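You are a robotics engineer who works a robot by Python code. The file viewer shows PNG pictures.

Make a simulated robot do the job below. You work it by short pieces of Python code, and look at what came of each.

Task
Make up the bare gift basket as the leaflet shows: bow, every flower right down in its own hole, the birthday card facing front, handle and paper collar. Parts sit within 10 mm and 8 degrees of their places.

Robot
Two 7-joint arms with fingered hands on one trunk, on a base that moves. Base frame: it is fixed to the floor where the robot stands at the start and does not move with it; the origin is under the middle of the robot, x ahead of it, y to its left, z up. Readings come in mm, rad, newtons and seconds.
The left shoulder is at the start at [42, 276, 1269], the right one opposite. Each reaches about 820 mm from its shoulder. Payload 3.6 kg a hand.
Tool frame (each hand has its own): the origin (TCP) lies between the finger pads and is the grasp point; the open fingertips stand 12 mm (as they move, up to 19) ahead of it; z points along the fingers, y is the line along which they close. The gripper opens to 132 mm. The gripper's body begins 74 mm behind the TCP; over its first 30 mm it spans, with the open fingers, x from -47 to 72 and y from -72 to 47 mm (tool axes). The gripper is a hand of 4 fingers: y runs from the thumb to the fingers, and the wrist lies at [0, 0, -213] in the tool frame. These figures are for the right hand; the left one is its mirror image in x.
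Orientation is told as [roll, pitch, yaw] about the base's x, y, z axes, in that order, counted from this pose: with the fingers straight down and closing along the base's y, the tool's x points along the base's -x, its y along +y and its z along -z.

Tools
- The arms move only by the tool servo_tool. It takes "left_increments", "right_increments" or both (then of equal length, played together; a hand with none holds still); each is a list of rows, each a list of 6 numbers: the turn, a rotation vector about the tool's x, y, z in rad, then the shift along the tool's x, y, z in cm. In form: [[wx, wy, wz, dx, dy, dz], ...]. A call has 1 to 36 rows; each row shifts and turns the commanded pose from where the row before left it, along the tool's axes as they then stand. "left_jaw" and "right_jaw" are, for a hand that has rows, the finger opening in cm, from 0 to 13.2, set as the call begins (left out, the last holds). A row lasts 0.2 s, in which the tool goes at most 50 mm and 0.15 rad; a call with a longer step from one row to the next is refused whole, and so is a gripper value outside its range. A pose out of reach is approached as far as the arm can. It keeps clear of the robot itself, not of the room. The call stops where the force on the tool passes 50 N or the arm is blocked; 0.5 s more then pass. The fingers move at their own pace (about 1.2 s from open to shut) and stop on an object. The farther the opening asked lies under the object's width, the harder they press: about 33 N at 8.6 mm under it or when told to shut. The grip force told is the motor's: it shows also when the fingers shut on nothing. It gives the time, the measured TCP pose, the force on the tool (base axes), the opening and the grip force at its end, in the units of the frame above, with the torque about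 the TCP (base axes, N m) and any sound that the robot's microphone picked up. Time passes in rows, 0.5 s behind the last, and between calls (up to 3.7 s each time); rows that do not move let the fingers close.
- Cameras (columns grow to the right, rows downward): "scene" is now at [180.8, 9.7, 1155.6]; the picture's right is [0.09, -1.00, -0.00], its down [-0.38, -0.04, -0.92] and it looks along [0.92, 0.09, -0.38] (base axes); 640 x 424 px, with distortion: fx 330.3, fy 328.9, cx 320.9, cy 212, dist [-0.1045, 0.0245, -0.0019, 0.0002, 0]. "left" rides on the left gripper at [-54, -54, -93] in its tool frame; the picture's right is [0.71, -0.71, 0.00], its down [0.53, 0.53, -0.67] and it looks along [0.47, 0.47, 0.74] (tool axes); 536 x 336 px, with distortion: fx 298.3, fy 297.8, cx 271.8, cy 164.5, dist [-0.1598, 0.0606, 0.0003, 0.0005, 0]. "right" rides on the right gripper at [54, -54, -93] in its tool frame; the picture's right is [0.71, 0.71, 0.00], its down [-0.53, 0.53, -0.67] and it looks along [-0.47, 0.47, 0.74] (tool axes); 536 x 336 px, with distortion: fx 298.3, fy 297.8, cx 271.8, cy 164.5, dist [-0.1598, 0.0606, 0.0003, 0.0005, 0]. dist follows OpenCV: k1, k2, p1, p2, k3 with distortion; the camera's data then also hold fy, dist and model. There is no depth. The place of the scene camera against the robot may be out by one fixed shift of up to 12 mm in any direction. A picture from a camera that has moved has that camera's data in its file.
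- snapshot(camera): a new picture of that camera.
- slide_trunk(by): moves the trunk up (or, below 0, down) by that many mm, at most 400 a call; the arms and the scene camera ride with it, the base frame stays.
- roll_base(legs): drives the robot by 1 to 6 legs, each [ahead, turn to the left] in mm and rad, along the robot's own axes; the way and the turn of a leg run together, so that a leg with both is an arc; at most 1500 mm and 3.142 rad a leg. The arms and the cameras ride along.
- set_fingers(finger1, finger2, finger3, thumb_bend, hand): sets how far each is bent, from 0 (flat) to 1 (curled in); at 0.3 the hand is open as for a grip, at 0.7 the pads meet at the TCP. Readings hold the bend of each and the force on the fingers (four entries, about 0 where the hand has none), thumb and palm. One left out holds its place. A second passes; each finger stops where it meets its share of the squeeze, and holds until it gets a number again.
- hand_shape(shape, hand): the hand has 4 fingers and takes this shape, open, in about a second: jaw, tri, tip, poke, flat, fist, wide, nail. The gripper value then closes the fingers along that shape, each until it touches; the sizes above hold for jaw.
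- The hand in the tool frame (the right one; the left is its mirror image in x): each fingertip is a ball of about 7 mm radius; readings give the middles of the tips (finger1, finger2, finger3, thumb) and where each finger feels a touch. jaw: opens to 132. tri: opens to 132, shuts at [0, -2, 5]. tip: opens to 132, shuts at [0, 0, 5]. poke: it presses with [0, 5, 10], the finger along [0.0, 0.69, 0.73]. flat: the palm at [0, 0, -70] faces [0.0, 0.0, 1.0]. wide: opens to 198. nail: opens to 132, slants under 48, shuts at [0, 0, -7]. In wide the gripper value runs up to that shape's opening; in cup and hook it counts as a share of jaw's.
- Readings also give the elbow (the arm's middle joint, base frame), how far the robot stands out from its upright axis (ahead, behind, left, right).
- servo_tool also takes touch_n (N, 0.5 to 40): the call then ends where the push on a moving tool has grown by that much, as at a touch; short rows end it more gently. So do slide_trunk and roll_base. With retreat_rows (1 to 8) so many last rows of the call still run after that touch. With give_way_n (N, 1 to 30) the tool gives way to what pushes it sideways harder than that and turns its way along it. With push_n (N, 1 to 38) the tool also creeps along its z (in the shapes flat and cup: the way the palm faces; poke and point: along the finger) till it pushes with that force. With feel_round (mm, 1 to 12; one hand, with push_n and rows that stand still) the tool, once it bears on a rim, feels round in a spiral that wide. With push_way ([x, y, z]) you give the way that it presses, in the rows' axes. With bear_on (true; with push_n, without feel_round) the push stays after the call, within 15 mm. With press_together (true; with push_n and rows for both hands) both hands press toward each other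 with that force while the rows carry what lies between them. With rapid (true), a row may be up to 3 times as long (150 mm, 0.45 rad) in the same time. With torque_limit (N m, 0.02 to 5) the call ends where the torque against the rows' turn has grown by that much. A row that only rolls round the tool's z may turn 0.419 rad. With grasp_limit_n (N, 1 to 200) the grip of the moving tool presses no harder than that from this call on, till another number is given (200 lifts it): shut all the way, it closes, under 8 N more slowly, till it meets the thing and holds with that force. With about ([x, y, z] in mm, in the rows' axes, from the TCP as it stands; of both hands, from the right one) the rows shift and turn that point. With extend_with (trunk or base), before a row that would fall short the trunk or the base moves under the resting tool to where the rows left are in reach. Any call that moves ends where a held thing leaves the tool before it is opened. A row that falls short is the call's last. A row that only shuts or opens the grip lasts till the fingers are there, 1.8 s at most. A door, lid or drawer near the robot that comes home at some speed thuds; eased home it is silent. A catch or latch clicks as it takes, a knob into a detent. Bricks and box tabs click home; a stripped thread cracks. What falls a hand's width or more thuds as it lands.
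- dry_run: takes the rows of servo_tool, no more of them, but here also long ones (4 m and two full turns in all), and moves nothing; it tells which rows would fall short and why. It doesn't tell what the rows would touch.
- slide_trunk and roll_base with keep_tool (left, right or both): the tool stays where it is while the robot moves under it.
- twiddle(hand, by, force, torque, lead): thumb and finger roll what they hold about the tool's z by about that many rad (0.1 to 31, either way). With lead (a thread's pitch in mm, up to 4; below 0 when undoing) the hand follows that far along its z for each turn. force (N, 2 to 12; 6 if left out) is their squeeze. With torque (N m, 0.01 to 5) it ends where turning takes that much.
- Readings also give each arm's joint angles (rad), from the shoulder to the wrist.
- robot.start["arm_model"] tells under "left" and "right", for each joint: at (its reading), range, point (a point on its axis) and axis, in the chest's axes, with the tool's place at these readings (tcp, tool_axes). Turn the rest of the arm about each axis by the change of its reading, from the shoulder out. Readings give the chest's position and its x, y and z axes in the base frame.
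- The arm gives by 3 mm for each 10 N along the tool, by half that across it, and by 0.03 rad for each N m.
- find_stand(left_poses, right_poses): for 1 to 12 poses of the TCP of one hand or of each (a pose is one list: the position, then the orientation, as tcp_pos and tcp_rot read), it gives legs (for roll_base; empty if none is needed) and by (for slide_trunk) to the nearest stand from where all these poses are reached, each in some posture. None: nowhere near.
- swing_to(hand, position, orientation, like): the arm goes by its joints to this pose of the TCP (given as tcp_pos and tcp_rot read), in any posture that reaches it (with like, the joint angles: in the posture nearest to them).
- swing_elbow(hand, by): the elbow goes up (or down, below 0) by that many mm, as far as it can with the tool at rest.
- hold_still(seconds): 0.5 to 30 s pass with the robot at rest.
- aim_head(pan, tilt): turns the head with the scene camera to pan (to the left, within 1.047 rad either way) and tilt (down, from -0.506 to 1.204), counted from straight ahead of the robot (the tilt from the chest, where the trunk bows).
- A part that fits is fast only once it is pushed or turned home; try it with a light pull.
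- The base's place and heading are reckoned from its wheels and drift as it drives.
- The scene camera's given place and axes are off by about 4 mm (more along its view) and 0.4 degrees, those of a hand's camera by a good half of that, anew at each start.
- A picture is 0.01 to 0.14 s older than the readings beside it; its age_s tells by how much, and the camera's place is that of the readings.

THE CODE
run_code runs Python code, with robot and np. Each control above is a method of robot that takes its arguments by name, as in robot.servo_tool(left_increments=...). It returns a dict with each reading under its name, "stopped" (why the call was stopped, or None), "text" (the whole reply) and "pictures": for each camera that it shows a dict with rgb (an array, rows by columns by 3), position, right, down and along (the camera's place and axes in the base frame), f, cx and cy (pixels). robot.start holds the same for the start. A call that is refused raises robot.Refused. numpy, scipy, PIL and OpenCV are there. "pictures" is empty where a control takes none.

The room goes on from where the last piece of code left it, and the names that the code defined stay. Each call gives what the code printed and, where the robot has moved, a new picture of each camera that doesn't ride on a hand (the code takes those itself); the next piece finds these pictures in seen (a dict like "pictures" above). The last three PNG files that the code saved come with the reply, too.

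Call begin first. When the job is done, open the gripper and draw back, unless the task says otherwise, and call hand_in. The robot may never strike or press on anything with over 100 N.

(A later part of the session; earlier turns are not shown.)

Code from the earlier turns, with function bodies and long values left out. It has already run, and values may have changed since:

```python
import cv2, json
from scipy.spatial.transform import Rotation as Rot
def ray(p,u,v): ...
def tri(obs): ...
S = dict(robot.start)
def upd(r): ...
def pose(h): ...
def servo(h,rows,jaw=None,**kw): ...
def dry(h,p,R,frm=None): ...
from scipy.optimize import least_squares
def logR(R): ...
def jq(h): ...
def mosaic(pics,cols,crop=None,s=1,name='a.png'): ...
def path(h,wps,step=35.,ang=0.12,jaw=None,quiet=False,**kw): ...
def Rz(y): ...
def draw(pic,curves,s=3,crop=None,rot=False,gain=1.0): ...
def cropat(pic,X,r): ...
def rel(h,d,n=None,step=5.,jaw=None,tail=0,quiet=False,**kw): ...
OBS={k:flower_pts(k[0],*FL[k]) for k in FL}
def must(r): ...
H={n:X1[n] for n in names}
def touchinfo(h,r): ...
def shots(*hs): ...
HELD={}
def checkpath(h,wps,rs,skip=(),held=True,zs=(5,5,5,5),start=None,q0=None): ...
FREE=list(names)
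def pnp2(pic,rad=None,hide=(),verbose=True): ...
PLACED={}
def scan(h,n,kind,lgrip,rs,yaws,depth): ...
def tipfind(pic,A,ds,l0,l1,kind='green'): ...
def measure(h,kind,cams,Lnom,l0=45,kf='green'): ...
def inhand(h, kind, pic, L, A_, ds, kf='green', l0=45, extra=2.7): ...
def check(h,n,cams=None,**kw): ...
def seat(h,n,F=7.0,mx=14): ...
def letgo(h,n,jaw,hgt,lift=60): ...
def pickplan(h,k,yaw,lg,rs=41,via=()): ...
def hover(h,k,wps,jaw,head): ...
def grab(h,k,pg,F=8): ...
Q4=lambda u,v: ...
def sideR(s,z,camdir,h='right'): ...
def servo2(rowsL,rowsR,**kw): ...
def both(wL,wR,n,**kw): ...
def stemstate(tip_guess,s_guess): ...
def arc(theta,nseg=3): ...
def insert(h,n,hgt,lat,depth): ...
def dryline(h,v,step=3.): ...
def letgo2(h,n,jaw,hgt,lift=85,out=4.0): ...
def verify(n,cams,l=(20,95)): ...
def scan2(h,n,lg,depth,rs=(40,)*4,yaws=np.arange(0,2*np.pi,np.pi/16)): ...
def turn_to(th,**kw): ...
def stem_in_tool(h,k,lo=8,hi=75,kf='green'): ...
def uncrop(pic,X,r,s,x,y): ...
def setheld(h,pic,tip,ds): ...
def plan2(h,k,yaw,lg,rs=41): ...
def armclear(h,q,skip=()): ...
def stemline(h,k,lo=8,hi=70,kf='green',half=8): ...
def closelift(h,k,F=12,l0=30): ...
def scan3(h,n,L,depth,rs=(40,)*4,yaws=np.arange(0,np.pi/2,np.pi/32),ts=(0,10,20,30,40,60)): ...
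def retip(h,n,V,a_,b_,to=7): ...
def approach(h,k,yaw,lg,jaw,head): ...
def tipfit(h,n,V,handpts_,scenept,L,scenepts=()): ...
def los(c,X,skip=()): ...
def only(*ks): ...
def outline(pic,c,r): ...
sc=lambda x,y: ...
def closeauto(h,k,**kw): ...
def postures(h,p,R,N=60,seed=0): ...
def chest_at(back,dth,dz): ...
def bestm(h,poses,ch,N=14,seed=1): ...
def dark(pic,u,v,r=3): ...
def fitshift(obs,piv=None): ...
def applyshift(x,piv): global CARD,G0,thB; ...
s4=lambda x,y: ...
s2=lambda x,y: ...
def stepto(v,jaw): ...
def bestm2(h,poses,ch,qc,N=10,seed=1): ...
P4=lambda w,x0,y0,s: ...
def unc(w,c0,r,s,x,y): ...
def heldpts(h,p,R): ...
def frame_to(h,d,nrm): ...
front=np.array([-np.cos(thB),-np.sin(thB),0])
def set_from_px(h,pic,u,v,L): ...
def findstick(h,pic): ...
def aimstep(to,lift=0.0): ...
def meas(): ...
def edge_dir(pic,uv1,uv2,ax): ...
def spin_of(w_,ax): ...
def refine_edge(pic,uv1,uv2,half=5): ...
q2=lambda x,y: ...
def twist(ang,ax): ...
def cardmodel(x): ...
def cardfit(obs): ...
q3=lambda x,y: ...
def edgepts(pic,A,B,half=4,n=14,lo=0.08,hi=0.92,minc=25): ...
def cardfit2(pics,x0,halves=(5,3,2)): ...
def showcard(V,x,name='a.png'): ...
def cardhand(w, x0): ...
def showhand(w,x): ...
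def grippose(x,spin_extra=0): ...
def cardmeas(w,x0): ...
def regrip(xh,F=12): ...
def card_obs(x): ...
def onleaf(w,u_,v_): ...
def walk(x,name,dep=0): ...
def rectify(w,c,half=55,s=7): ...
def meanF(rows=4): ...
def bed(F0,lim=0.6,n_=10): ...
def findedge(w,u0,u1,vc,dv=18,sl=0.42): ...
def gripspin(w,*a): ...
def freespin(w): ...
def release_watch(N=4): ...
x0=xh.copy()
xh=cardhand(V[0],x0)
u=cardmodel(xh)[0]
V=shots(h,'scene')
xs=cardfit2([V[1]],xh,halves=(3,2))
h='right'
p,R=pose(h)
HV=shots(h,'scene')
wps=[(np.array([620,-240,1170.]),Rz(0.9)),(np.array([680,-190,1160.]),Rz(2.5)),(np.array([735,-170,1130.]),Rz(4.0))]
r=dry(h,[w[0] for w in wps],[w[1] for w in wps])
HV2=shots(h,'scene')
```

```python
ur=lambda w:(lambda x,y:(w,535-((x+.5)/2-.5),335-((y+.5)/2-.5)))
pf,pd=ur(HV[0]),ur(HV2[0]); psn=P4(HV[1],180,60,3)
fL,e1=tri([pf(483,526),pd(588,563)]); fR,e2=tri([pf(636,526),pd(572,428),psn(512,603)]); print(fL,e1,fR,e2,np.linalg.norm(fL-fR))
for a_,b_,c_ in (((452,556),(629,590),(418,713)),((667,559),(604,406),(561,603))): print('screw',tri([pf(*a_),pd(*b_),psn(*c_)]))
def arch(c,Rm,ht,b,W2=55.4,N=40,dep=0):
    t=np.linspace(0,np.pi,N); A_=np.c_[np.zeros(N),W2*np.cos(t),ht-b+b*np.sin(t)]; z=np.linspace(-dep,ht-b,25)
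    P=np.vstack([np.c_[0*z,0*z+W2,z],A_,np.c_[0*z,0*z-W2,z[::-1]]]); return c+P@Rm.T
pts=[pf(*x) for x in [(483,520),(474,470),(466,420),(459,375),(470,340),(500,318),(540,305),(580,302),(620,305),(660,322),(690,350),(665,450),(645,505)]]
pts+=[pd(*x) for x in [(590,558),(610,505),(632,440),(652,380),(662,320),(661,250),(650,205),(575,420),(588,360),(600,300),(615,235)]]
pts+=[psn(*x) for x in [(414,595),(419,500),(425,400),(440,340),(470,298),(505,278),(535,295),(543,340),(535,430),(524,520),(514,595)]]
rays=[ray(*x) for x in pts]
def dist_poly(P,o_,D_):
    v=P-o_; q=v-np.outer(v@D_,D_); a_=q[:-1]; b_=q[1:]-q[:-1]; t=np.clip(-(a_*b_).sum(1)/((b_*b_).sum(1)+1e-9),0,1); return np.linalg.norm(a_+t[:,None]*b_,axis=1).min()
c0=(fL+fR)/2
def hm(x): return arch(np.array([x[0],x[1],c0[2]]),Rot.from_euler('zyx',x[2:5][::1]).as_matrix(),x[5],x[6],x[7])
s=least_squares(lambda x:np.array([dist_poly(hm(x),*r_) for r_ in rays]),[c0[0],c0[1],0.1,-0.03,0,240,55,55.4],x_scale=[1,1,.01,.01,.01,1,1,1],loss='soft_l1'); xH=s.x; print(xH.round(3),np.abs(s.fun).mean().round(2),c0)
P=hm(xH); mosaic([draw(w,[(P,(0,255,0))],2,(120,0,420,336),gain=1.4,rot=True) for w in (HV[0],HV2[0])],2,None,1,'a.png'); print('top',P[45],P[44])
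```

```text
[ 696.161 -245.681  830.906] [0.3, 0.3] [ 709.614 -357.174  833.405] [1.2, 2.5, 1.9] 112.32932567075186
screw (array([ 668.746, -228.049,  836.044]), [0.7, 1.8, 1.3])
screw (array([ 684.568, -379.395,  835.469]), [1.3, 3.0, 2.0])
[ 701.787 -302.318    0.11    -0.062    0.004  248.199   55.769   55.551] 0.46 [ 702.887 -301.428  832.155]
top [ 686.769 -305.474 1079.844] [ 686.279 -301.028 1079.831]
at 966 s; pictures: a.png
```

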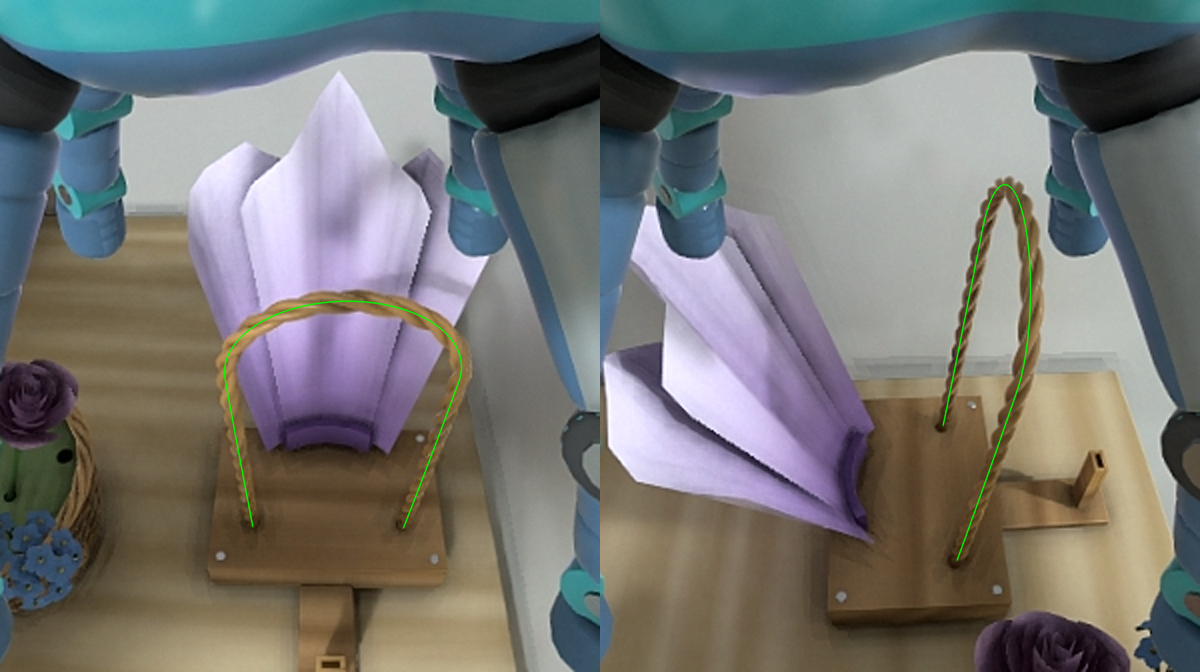

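```python
RH=Rot.from_euler('zyx',xH[2:5]).as_matrix(); cH=np.array([xH[0],xH[1],c0[2]]); topH=cH+RH@[0,0,xH[5]]; print(topH)
OBS['handle']=np.c_[hm(xH),np.full(90,5.)]
def Rhand(RH,tilt):
    # tool y toward the front (-x of the handle), z down and leaning back by tilt
    z=RH@[np.sin(tilt),0,-np.cos(tilt)]; y=RH@[-np.cos(tilt),0,-np.sin(tilt)]; return np.c_[np.cross(y,z),y,z]
Rg=Rhand(RH,np.radians(14)); print(Rg, Rg@[54,-54,-93])
pg=topH-Rg@[0,0,4.5]
wps=[(np.array([690,-200,1170.]),Rz(2.8)),(pg-Rg[:,2]*70,Rg)]
checkpath(h,wps,(73,)*4); r=dry(h,[w[0] for w in wps]+[pg],[w[1] for w in wps]+[Rg]); assert 'every row' in r['text']
must(path(h,wps,step=22,ang=0.14,jaw=8))
upd(robot.hand_shape(shape='tip',hand=h)); servo(h,[[0]*6]*5,4.5); print(S[h+'_fingertips'],S[h+'_shape'],S['right_elbow'])
must(rel(h,pg-Rg[:,2]*30-pose(h)[0],step=8,touch_n=2))
V=shots(h,'scene'); P=hm(xH); p,R=pose(h); cv_=[(P,(0,255,0)),(p+R@[0,0,34.5],(255,0,0))]
mosaic([draw(V[0],cv_,2,(100,0,440,336),gain=1.4,rot=True),draw(V[1],cv_,4,cropat(V[1],topH,84),gain=1.4)],2,None,1,'a.png')
```

```text
[ 686.521 -303.251 1079.883]
[[ 0.109 -0.948  0.3  ]
 [-0.994 -0.105  0.03 ]
 [ 0.003 -0.301 -0.954]] [ 29.214 -50.794 105.107]
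   [ 690. -200. 1170.] (64.6, 'handle') ikerr 0.0 jm 0.37 q [ 1.48  0.9  -1.23  1.25 -1.5   1.64 -0.74] wrist [ 690. -200. 1383.]
   [ 664. -305. 1151.] (67.7, 'handle') ikerr 0.0 jm 0.39 q [ 1.26  1.29 -1.16  1.56 -1.57  1.27  0.29] wrist [ 600. -312. 1354.]
every row is in reach
right fingertips at the last pose, as now bent (base frame): [[696.0, -377.0, 1080.0], [619.0, -312.0, 1058.0], [680.0, -232.0, 1080.0], [756.0, -297.0, 1102.0]]
right at [ 665.1 -306.9 1151.5] err [ 0.9 -1.4  0.6] angerr 0.15 F [-0.6, 0.1, 0.0] w 79.4 stop None q [ 1.26  1.29 -1.16  1.56 -1.57  1.27  0.28]
[[92.2, -0.3, -4.5], [-0.4, 29.1, 5.2], [-92.5, 0.1, -5.9], [0.1, -29.3, 5.4]] tip [321.8, -391.1, 1358.5]
right moved [ 11.3   1.  -39.8] at [ 676.4 -305.6 1111.6] F [1.1, -1.1, -0.8] ff [0.0, 0.0, 0.1, 0.0, 0.1, 0.0] w 45.8 g 0.1 stop None
at 976 s; pictures: scene, a.png
```

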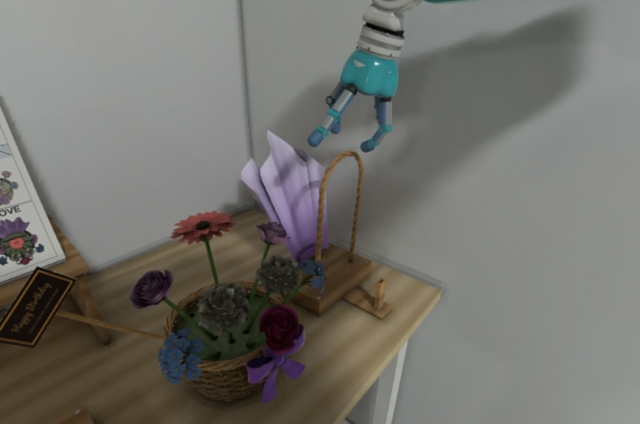

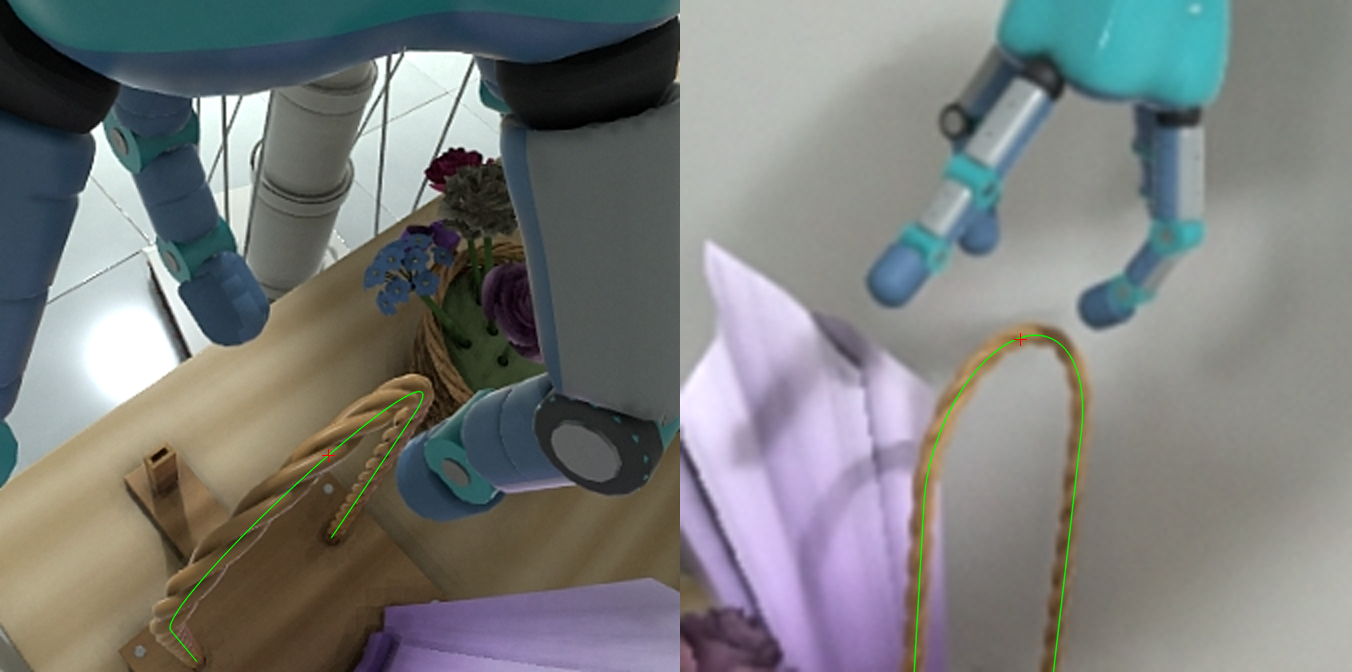

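```python
pc=lambda w:(lambda x,y:(w,439-((x+.5)/2-.5),335-((y+.5)/2-.5)))
pn=pc(V[0]); rays2=[ray(*pn(*x)) for x in [(390,393),(350,422),(300,463),(250,510),(200,567),(385,455),(350,510)]]
s=least_squares(lambda x:np.r_[[dist_poly(hm(x),*r_) for r_ in rays],[2*dist_poly(hm(x),*r_) for r_ in rays2]],xH,x_scale=[1,1,.01,.01,.01,1,1,1],loss='soft_l1'); xH=s.x; print(xH.round(3),s.fun[-7:].round(1))
RH=Rot.from_euler('zyx',xH[2:5]).as_matrix(); cH=np.array([xH[0],xH[1],c0[2]]); topH=cH+RH@[0,0,xH[5]]; print(topH)
Rg=Rhand(RH,np.radians(18)); pg=topH-Rg@[0,0,4.5]
must(path(h,[(pg-Rg[:,2]*25,Rg)],step=5)); must(rel(h,pg-pose(h)[0],step=4,touch_n=2))
r=servo(h,[[0]*6]*9,0.0,grasp_limit_n=15); print(S[h+'_fingertips'],S[h+'_finger forces'],touchinfo(h,r),S[h+'_wrist_force'],S[h+'_width'])
V=shots(h,'scene'); P=hm(xH); p,R=pose(h); cv_=[(P,(0,255,0))]
mosaic([draw(V[0],cv_,2,(100,0,440,336),gain=1.4,rot=True),draw(V[1],cv_,4,cropat(V[1],topH,84),gain=1.4)],2,None,1,'a.png')
```

```text
[ 702.743 -302.103    0.105   -0.074    0.005  250.491   59.205   55.512] [1.4 0.8 1.2 1.3 0.3 0.1 0.3]
[ 684.304 -303.347 1081.963]
right at [ 675.9 -304.1 1110.4] err [2.7 0.3 1.1] angerr 0.49 F [0.5, -0.9, 0.2] w 45.8 stop None q [ 1.17  1.28 -1.18  1.6  -1.67  1.1   0.34]
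right moved [  5.4   2.3 -24.7] at [ 681.3 -301.8 1085.7] F [0.1, -0.4, -0.1] ff [0.0, 0.0, 0.0, 0.0, 0.1, 0.1] w 45.8 g 0.2 stop None
[[89.3, -0.1, -3.8], [-0.5, 6.8, 3.7], [-92.3, 0.5, -6.1], [-0.1, -2.7, 4.3]] [0.1, 0.0, 0.1, 0.0, 5.7, 0.0] ['right_touch: [-, -, -, [0.8, -1.3, 8.0]]'] [-0.5, -0.6, 3.9] 0.5
at 983 s; pictures: scene, a.png
```

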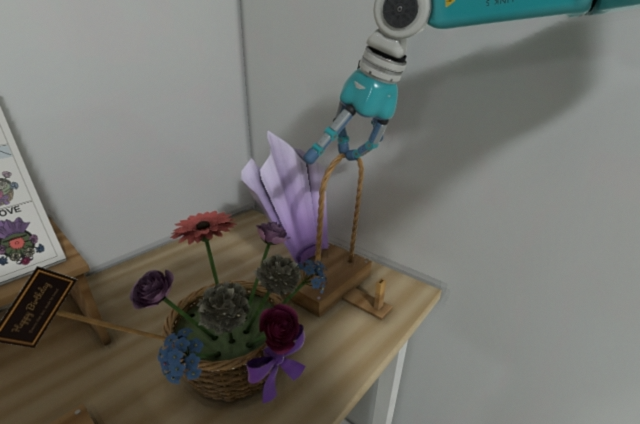

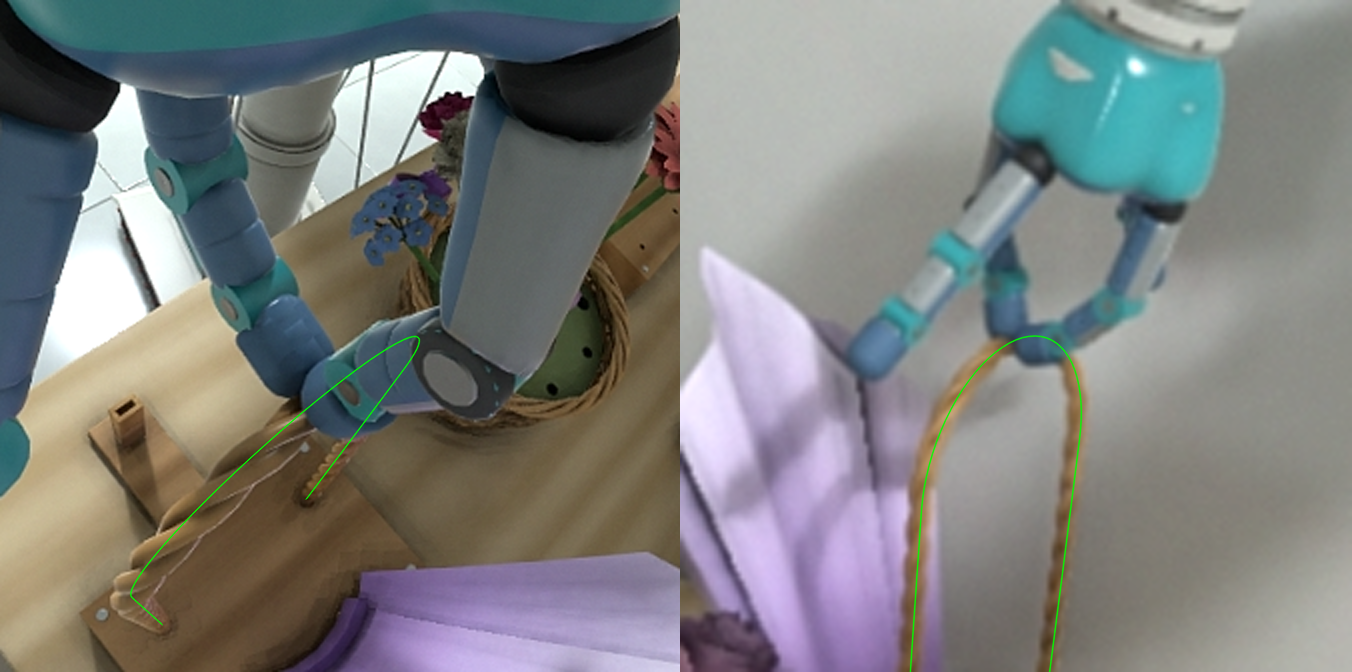

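```python
servo(h,[[0]*6]*6,4.0); p,R=pose(h)
must(rel(h,R@np.array([0,0.5,7.5]),step=2.5,touch_n=2))
Vo=shots(h,'scene')
r=servo(h,[[0]*6]*9,0.0,grasp_limit_n=15); print(S[h+'_fingertips'],S[h+'_finger forces'],touchinfo(h,r),S[h+'_wrist_force'],S[h+'_width'])
V=shots(h,'scene'); p,R=pose(h); cv_=[(p+R@[0,0,5],(255,0,0))]
mosaic([draw(w,cv_,4,cropat(w,p+R@[0,0,10],75 if 'hand' in w else 75),gain=1.4,rot='hand' in w) if 'hand' in w else draw(w,cv_,10,cropat(w,p,30),gain=1.4) for w in Vo+V],2,None,1,'a.png')
```

```text
right moved [ 3.6 -0.5 -6. ] at [ 684.3 -302.2 1079.1] F [0.5, -0.1, -0.3] ff [0.0, 0.0, 0.0, 0.0, 0.0, 0.0] w 39.0 g 0.1 stop None
[[77.3, 0.3, 2.5], [0.1, 1.4, 4.2], [-84.5, 1.1, -0.5], [0.2, -3.9, 5.8]] [0.0, 0.0, 0.0, 0.0, 0.0, 0.0] [] [0.0, 0.1, -0.7] 0.0
at 990 s; pictures: scene, a.png
```

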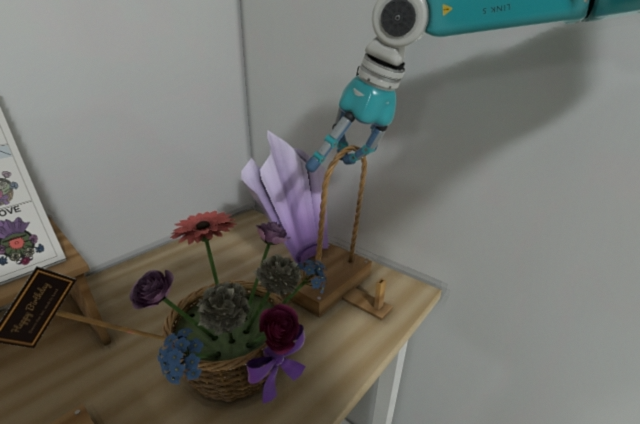

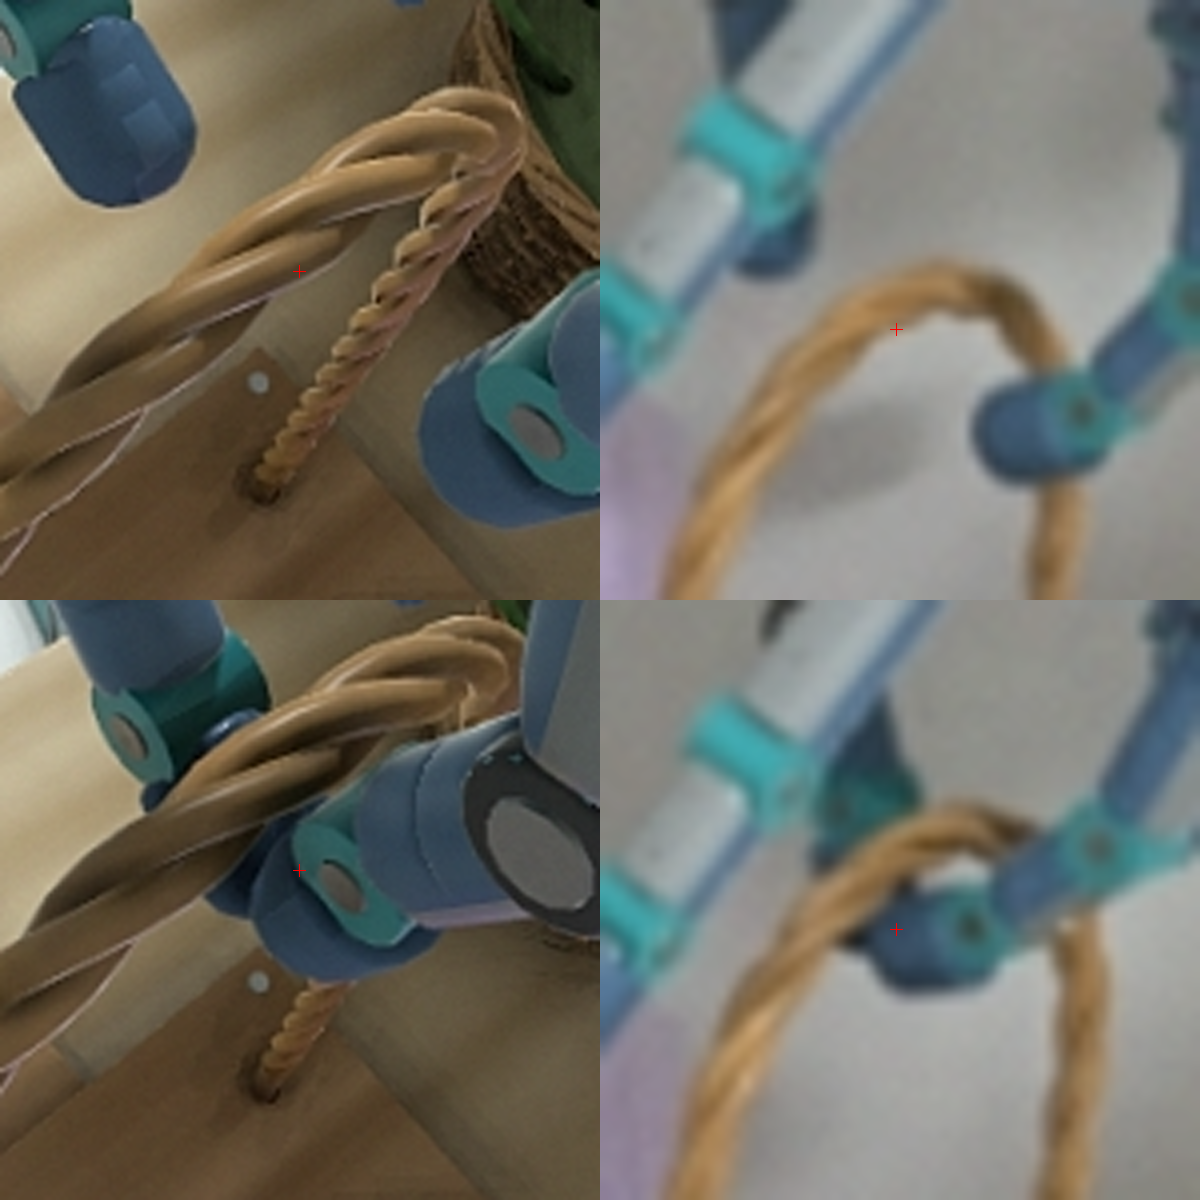

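```python
p,R=pose(h); rope=p+R@[0,3,-6]; print(rope)
must(rel(h,[cH[0]-rope[0],cH[1]-rope[1],2],step=3,touch_n=2,tail=1))
must(rel(h,[0,0,48],step=3,touch_n=2,tail=3))
del OBS['handle']
upd(robot.hold_still(seconds=2)); V=shots(h,'scene'); p,R=pose(h); print(S[h+'_fingertips'],S[h+'_finger forces'],S[h+'_mean force'])
mosaic([draw(V[0],[],3,(170,0,400,230),gain=1.4,rot=True),draw(V[1],[],3,cropat(V[1],p-[0,0,130],115),gain=1.4)],2,None,1,'a.png')
```

```text
[ 678.855 -302.995 1083.494]
right moved [24.1  0.2  1.4] at [ 708.  -302.3 1080.5] F [0.4, 0.1, -1.2] ff [0.0, 0.0, 0.1, 0.0, 0.0, 0.0] w 0.0 g 15.5 stop None
right moved [-0.7  1.5 48. ] at [ 707.3 -300.8 1128.5] F [-0.3, -0.1, -0.5] ff [0.0, 0.0, 0.0, 0.0, 0.0, 0.0] w 0.0 g 15.1 stop None
[[74.9, 0.2, 3.7], [0.1, 1.4, 4.2], [-84.5, 1.1, -0.5], [0.2, -3.9, 5.8]] [0.0, 0.0, 0.1, 0.0, 0.1, 0.0] [-0.08, 0.24, -0.7]
at 999 s; pictures: scene, a.png
```

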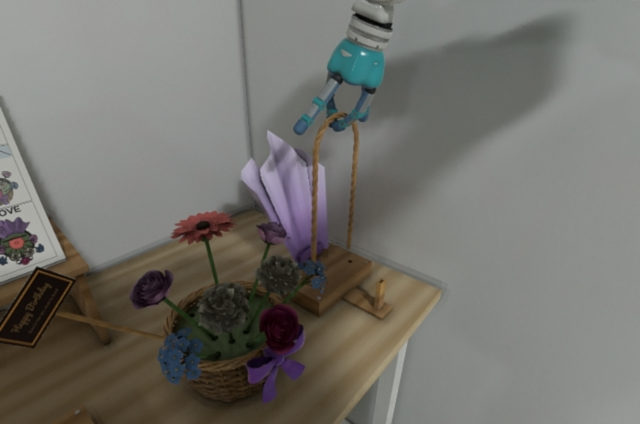

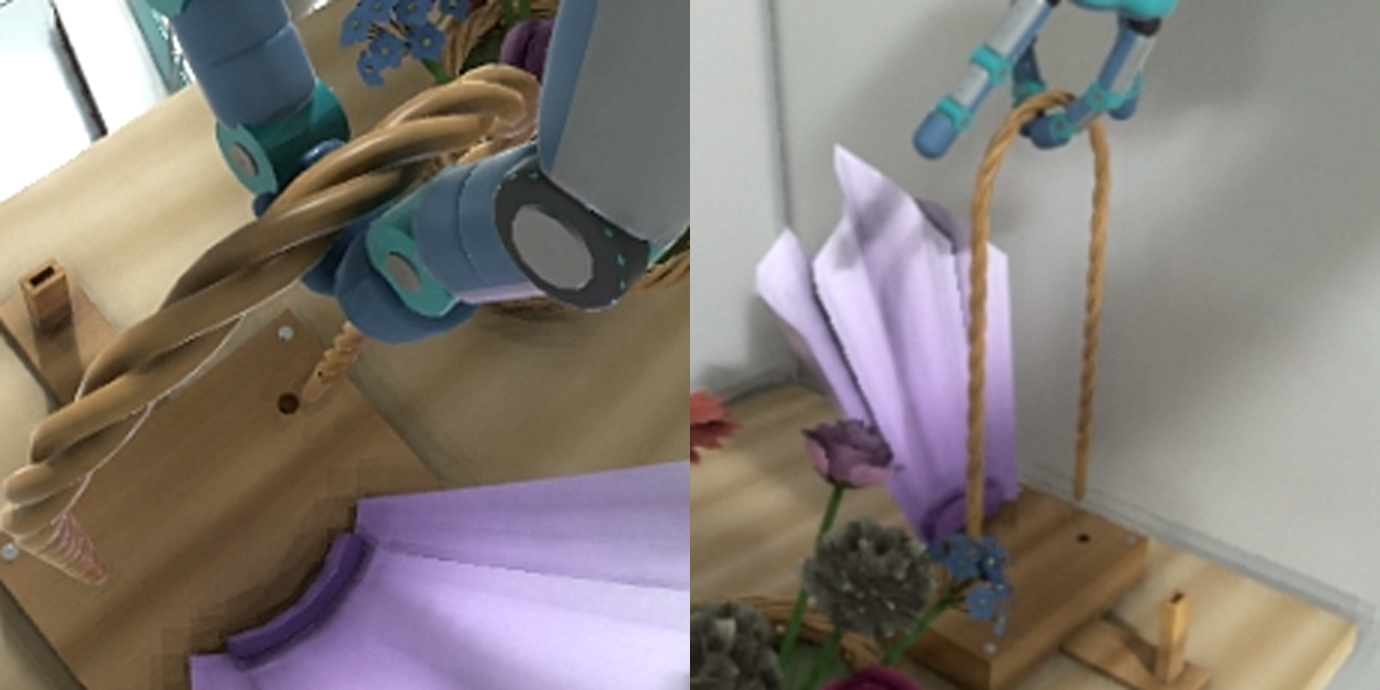

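```python
pr3=lambda w:(lambda x,y:(w,399-((x+.5)/3-.5),229-((y+.5)/3-.5)))
pn=pr3(V[0]); cS=cropat(V[1],p-[0,0,130],115); psn=lambda x,y:(V[1],cS[0]+(x-690+.5)/3-.5,cS[1]+(y+.5)/3-.5)
tR,e=tri([pn(100,577),psn(1079,494)]); print(tR,e)
rays=[ray(*pn(*x)) for x in [(450,105),(380,155),(300,215),(220,280),(140,350),(60,430),(335,360),(75,553)]]+[ray(*psn(*x)) for x in [(974,520),(976,400),(978,280),(985,190),(1010,128),(1050,100),(1101,170),(1096,260),(1088,380),(1081,480)]]
tipr=[(0,ray(*pn(309,397))),(-1,ray(*pn(100,577))),(-1,ray(*psn(1079,494)))]
def hang(x,L=None): 
    Rm=Rot.from_euler('zyx',x[3:6]).as_matrix(); L=x[6] if L is None else L; return arch(np.array(x[:3])-Rm@[0,0,L],Rm,L,55.5,55.4)
def f(x):
    P=hang(x); r=[dist_poly(P,*r_) for r_ in rays]
    for i,(o_,D_) in tipr: v=P[i]-o_; r+=list((v-D_*(v@D_))*1.5)
    return np.array(r)
s=least_squares(f,np.r_[p+R@[0,3,-6],0.1,0,0,275],x_scale=[1,1,1,.01,.01,.01,1],loss='soft_l1'); xg=s.x; print(xg.round(3),np.abs(s.fun).mean().round(2),'top in tool',(R.T@(xg[:3]-p)).round(1)); P=hang(xg); print(P[0],P[-1])
LH=xg[6]; HELD[h]={'kind':'H','pts':np.c_[(P-p)@R,np.full(len(P),5.)],'top':R.T@(xg[:3]-p)}
# collar obstacle from the front and side views
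cpts={'peak':tri([pf(571,72),P4(HV[1],180,60,3)(264,209)]),'ltip':tri([pf(477,143),P4(HV[1],180,60,3)(215,293)]),'lcorner':tri([pf(421,195),P4(HV[1],180,60,3)(184,338),pd(243,452)]),'baseL':tri([pf(498,450),pd(503,543)]),'baseR':tri([pf(621,452),pd(504,428)]),'lsh':tri([pf(475,207),pd(294,385),P4(HV[1],180,60,3)(242,325)])}
for k_,v in cpts.items(): print(k_,v[0].round(1),v[1])
mid=(H['HL']+H['HR'])/2; feet=(P[0]+P[-1])/2; back=-front
w1=p+[0,0,928-feet[2]]; w2=w1+[736-feet[0],25,0]; w3=p+(mid+back*38-feet)*[1,1,0]+[0,0,928-feet[2]]; w4=w3-back*38
res=checkpath(h,[(w1,R),(w2,R),(w3,R),(w4,R)],(7,)*4,skip=['collar']); print(checkpath(h,[(w1,R),(w2,R),(w3,R)],(7,)*4,skip=only('collar')))
```

```text
[ 715.245 -354.71   870.381] [0.4, 0.4]
[ 700.512 -300.034 1141.023    0.117   -0.031   -0.003  271.958] 0.44 top in tool [ -1.4   1.3 -14.3]
[ 702.587 -245.834  868.832] [ 715.553 -355.87   869.571]
peak [ 873.2 -284.3 1093.3] [0.5, 0.5]
ltip [ 849.6 -228.1 1053.4] [0.3, 0.3]
lcorner [ 836.3 -195.4 1031.8] [10.2, 3.4, 7.4]
baseL [ 753.5 -249.   847.2] [0.4, 0.4]
baseR [ 762.8 -343.1  846.1] [1.0, 1.0]
lsh [ 828.  -231.6 1031.6] [10.5, 5.9, 5.5]
   [ 707. -301. 1187.] (77.4, 'pPR') ikerr 0.0 jm 0.74 q [ 1.32  1.21 -1.13  1.43 -1.59  1.27  0.26] wrist [ 626. -308. 1384.]
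   [ 734. -276. 1187.] (65.5, 'pPR') ikerr 0.0 jm 0.73 q [ 1.37  1.1  -1.14  1.34 -1.62  1.28  0.27] wrist [ 653. -283. 1384.]
   [ 743.  -50. 1187.] (6.6, 'pG') ikerr 0.0 jm 0.64 q [ 1.53  0.72 -1.22  1.44 -1.78  1.36  0.79] wrist [ 661.  -58. 1384.]
   [ 705.  -54. 1187.] (14.3, 'pG') ikerr 0.0 jm 0.62 q [ 1.51  0.81 -1.21  1.64 -1.78  1.38  0.9 ] wrist [ 624.  -62. 1384.]
   [ 707. -301. 1187.] (44.8, 'collar') ikerr 0.0 jm 0.74 q [ 1.32  1.21 -1.13  1.43 -1.59  1.27  0.26] wrist [ 626. -308. 1384.]
   [ 734. -276. 1187.] (37.2, 'collar') ikerr 0.0 jm 0.73 q [ 1.37  1.1  -1.14  1.34 -1.62  1.28  0.27] wrist [ 653. -283. 1384.]
   [ 743.  -50. 1187.] (28.8, 'collar') ikerr 0.0 jm 0.64 q [ 1.53  0.72 -1.22  1.44 -1.78  1.36  0.79] wrist [ 661.  -58. 1384.]
[(44.8, np.float64(0.00113099892386712)), (37.2, np.float64(0.00122160387377586)), (28.8, np.float64(0.0007936407067379532))]
at 999 s; pictures: none, as the robot has not moved
```

```python
w3=p+(mid+back*48-feet)*[1,1,0]+[0,0,928-feet[2]]; w25=w3+[0,-110,0]+[2,0,0]; w4=w3-back*48
res=checkpath(h,[(w1,R),(w2,R),(w25,R),(w3,R),(w4,R)],(7,)*4); assert min(x[0] for x in res)>10
def smooth(h,tgt,vmax=8.,R1=None,**kw):
    p0,R0=pose(h); v=np.array(tgt)-p0; N=int(max(4,np.ceil(np.linalg.norm(v)/vmax*1.57))); t=(1-np.cos(np.linspace(0,np.pi,N+1)))/2; rv=np.zeros(3) if R1 is None else logR(R0.T@R1); rows=[]; Rc=R0
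    for a_,b_ in zip(t[:-1],t[1:]):
        rows.append([*map(float,rv*(b_-a_)),*map(float,Rc.T@v*(b_-a_)/10)]); Rc=R0@Rot.from_rotvec(rv*b_).as_matrix()
    for i in range(0,N,36): r=must(servo(h,rows[i:i+36],**kw))
    print(h,'at',pose(h)[0].round(1),S[h+'_wrist_force']); return r
for w_ in (w1,w2,w25,w3): smooth(h,w_,8)
smooth(h,w4,4,touch_n=1.5)
upd(robot.aim_head(pan=-0.3,tilt=0.45)); upd(robot.hold_still(seconds=1.5))
V=shots(h,'scene'); p,R=pose(h); P=heldpts(h,p,R)[:,:3]; cv_=[(P[0],(255,0,0)),(P[-1],(255,0,0))]+[(H[x],(255,255,0)) for x in FREE]
mosaic([draw(V[0],cv_,5,(240,0,390,140),gain=1.6,rot=True),draw(V[1],cv_,3,np.array(cropat(V[1],p-[0,0,150],117))-[0,0,0,0],gain=1.4)[:700]],2,None,1,'a.png') if False else None
a_=draw(V[0],cv_,5,(240,0,390,140),gain=1.6,rot=True); b_=draw(V[1],cv_,3,cropat(V[1],p-[0,0,170],117),gain=1.4)[:700]; mosaic([np.hstack([a_,b_])],1,None,1,'a.png')
```

```text
[ 707. -301. 1187.] (44.8, 'collar') ikerr 0.0 jm 0.74 q [ 1.32  1.21 -1.13  1.43 -1.59  1.27  0.26] wrist [ 626. -308. 1384.]
   [ 734. -276. 1187.] (37.2, 'collar') ikerr 0.0 jm 0.73 q [ 1.37  1.1  -1.14  1.34 -1.62  1.28  0.27] wrist [ 653. -283. 1384.]
   [ 755. -159. 1187.] (17.2, 'collar') ikerr 0.0 jm 0.69 q [ 1.46  0.89 -1.19  1.38 -1.71  1.32  0.54] wrist [ 673. -167. 1384.]
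   [ 753.  -49. 1187.] (18.5, 'rim') ikerr 0.0 jm 0.65 q [ 1.54  0.69 -1.22  1.38 -1.77  1.36  0.76] wrist [ 671.  -57. 1384.]
   [ 705.  -54. 1187.] (14.3, 'pG') ikerr 0.0 jm 0.62 q [ 1.51  0.81 -1.21  1.64 -1.78  1.38  0.9 ] wrist [ 624.  -62. 1384.]
right at [ 706.3 -302.5 1188.1] [0.5, -0.3, -0.4]
right at [ 733.6 -276.3 1187.2] [-0.6, 0.9, -0.1]
right at [ 754.1 -156.6 1185.5] [-0.9, -0.4, -0.9]
right at [ 753.3  -49.6 1189.4] [0.1, -0.2, -0.4]
right at [ 705.4  -54.1 1185.2] [1.2, -0.4, -0.6]
at 1021 s; pictures: scene, a.png
```

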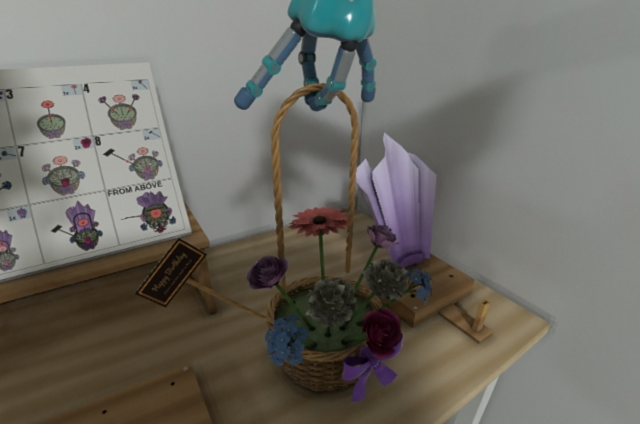

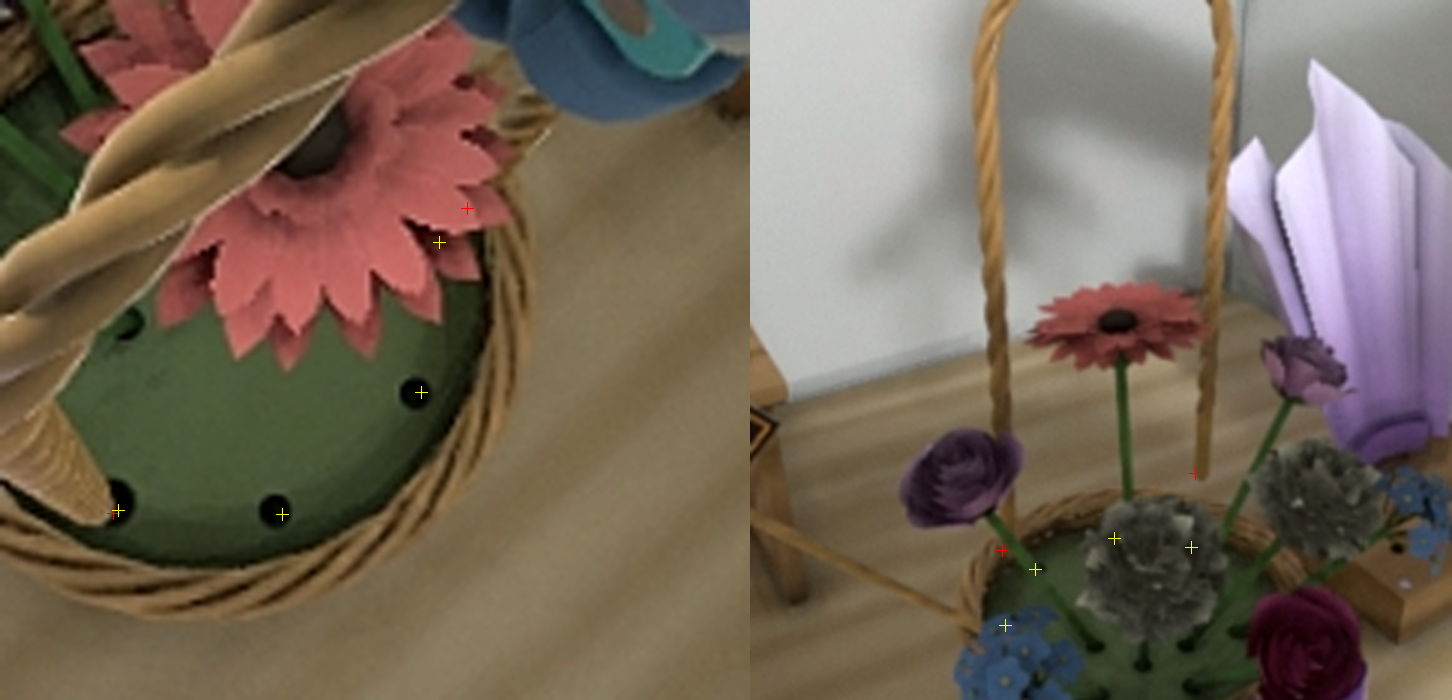

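```python
smooth(h,p+back*28,4); upd(robot.hold_still(seconds=2))
Va=shots(h,'scene'); upd(robot.hold_still(seconds=0.5)); V=shots(h,'scene'); V[0]=pnp2(V[0]); p,R=pose(h)
P=heldpts(h,p,R)[:,:3]; cv_=[(H[x],(255,255,0)) for x in FREE]
a_=draw(V[0],cv_,6,(245,10,385,130),gain=1.6,rot=True); b_=draw(V[1],[],3,np.array(cropat(V[1],p-[0,0,150],120))+[30,0,-30,0],gain=1.4); mosaic([np.hstack([a_,b_])],1,None,1,'a.png')
mosaic([draw(w,[],6,(340,20,385,55),gain=1.6,rot=True) for w in (Va[0],V[0])],2,None,1,'b.png')
```

```text
right at [ 731.8  -51.7 1185.5] [-0.5, -0.3, -1.0]
no holes
at 1026 s; pictures: scene, a.png, b.png
```

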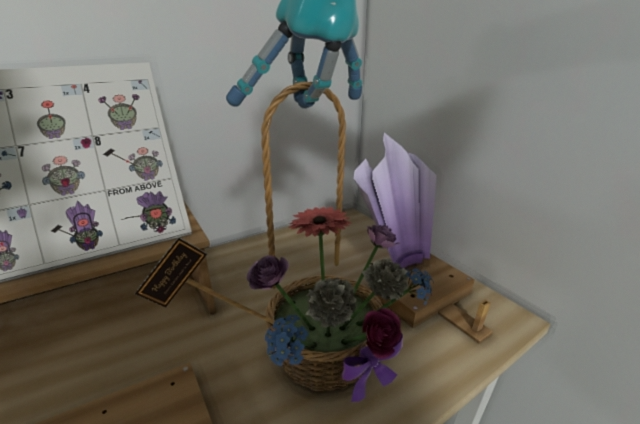

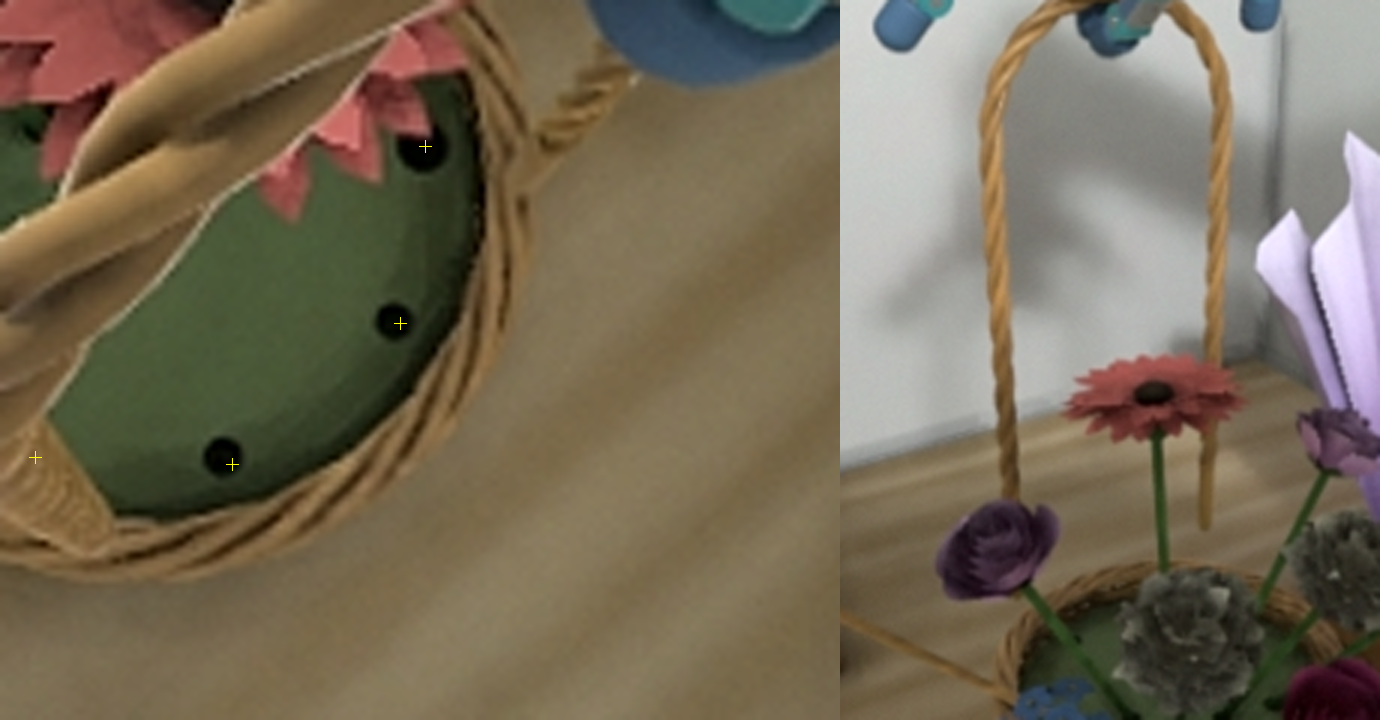

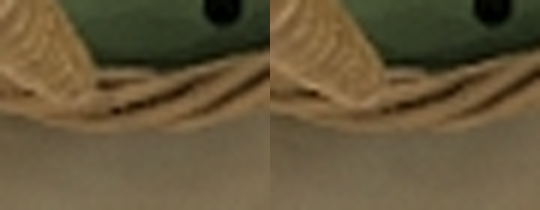

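```python
def track(N=8,gap=0):
    out=[]
    for i in range(N):
        if gap: upd(robot.hold_still(seconds=gap))
        r=robot.snapshot(camera=h); out.append((r.get('time_s'),np.asarray(r['pictures'][h]['rgb'])))
    return out
def leg_uv(im,box=(355,25,400,75)):
    f=im.astype(float); f=(f[...,0]-f[...,1])[box[1]:box[3],box[0]:box[2]]; return f
tr=track(10)
mosaic([np.rot90(np.clip(im[15:65,345:395]*1.6,0,255).astype(np.uint8),2) for t,im in tr],5,None,5,'a.png'); print([t for t,_ in tr])
```

```text
[None, None, None, None, None, None, None, None, None, None]
at 1026 s; pictures: a.png
```

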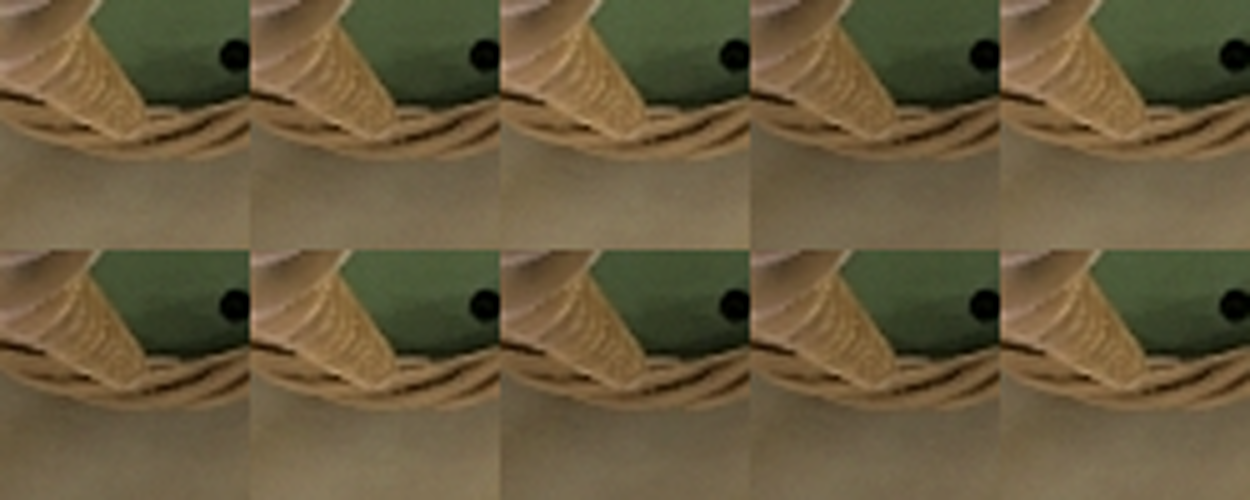

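```python
def track(gaps):
    out=[]
    for g_ in gaps:
        upd(robot.hold_still(seconds=g_)); r=robot.snapshot(camera=h); out.append((S['time_s'],np.asarray(r['pictures'][h]['rgb'])))
    return out
def shiftof(im,ref,box):
    a_=cv2.resize(im[box[1]-8:box[3]+8,box[0]-8:box[2]+8].astype(np.float32),None,fx=4,fy=4,interpolation=cv2.INTER_CUBIC); b_=cv2.resize(ref[box[1]:box[3],box[0]:box[2]].astype(np.float32),None,fx=4,fy=4,interpolation=cv2.INTER_CUBIC)
    m=cv2.matchTemplate(a_,b_,cv2.TM_CCOEFF_NORMED); j=np.unravel_index(m.argmax(),m.shape); return (j[1]/4-8,j[0]/4-8)
tr=track([0.5,0.7,0.9,0.6,0.8,0.5,0.7,0.9,0.6,0.8])
mosaic([np.rot90(np.clip(im[15:65,345:395]*1.6,0,255).astype(np.uint8),2) for t,im in tr],5,None,5,'a.png'); print([(t,shiftof(im,tr[0][1],(362,42,378,56))) for t,im in tr])
```

```text
[(1027.0, (np.float64(0.0), np.float64(0.0))), (1027.7, (np.float64(-2.25), np.float64(0.25))), (1028.5, (np.float64(-1.5), np.float64(0.0))), (1029.2, (np.float64(-4.0), np.float64(0.0))), (1030.0, (np.float64(-4.0), np.float64(0.0))), (1030.5, (np.float64(-0.25), np.float64(0.0))), (1031.2, (np.float64(0.25), np.float64(0.0))), (1032.1, (np.float64(0.25), np.float64(0.0))), (1032.7, (np.float64(-1.75), np.float64(0.0))), (1033.5, (np.float64(-2.0), np.float64(0.0)))]
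at 1033 s; pictures: scene, a.png
```

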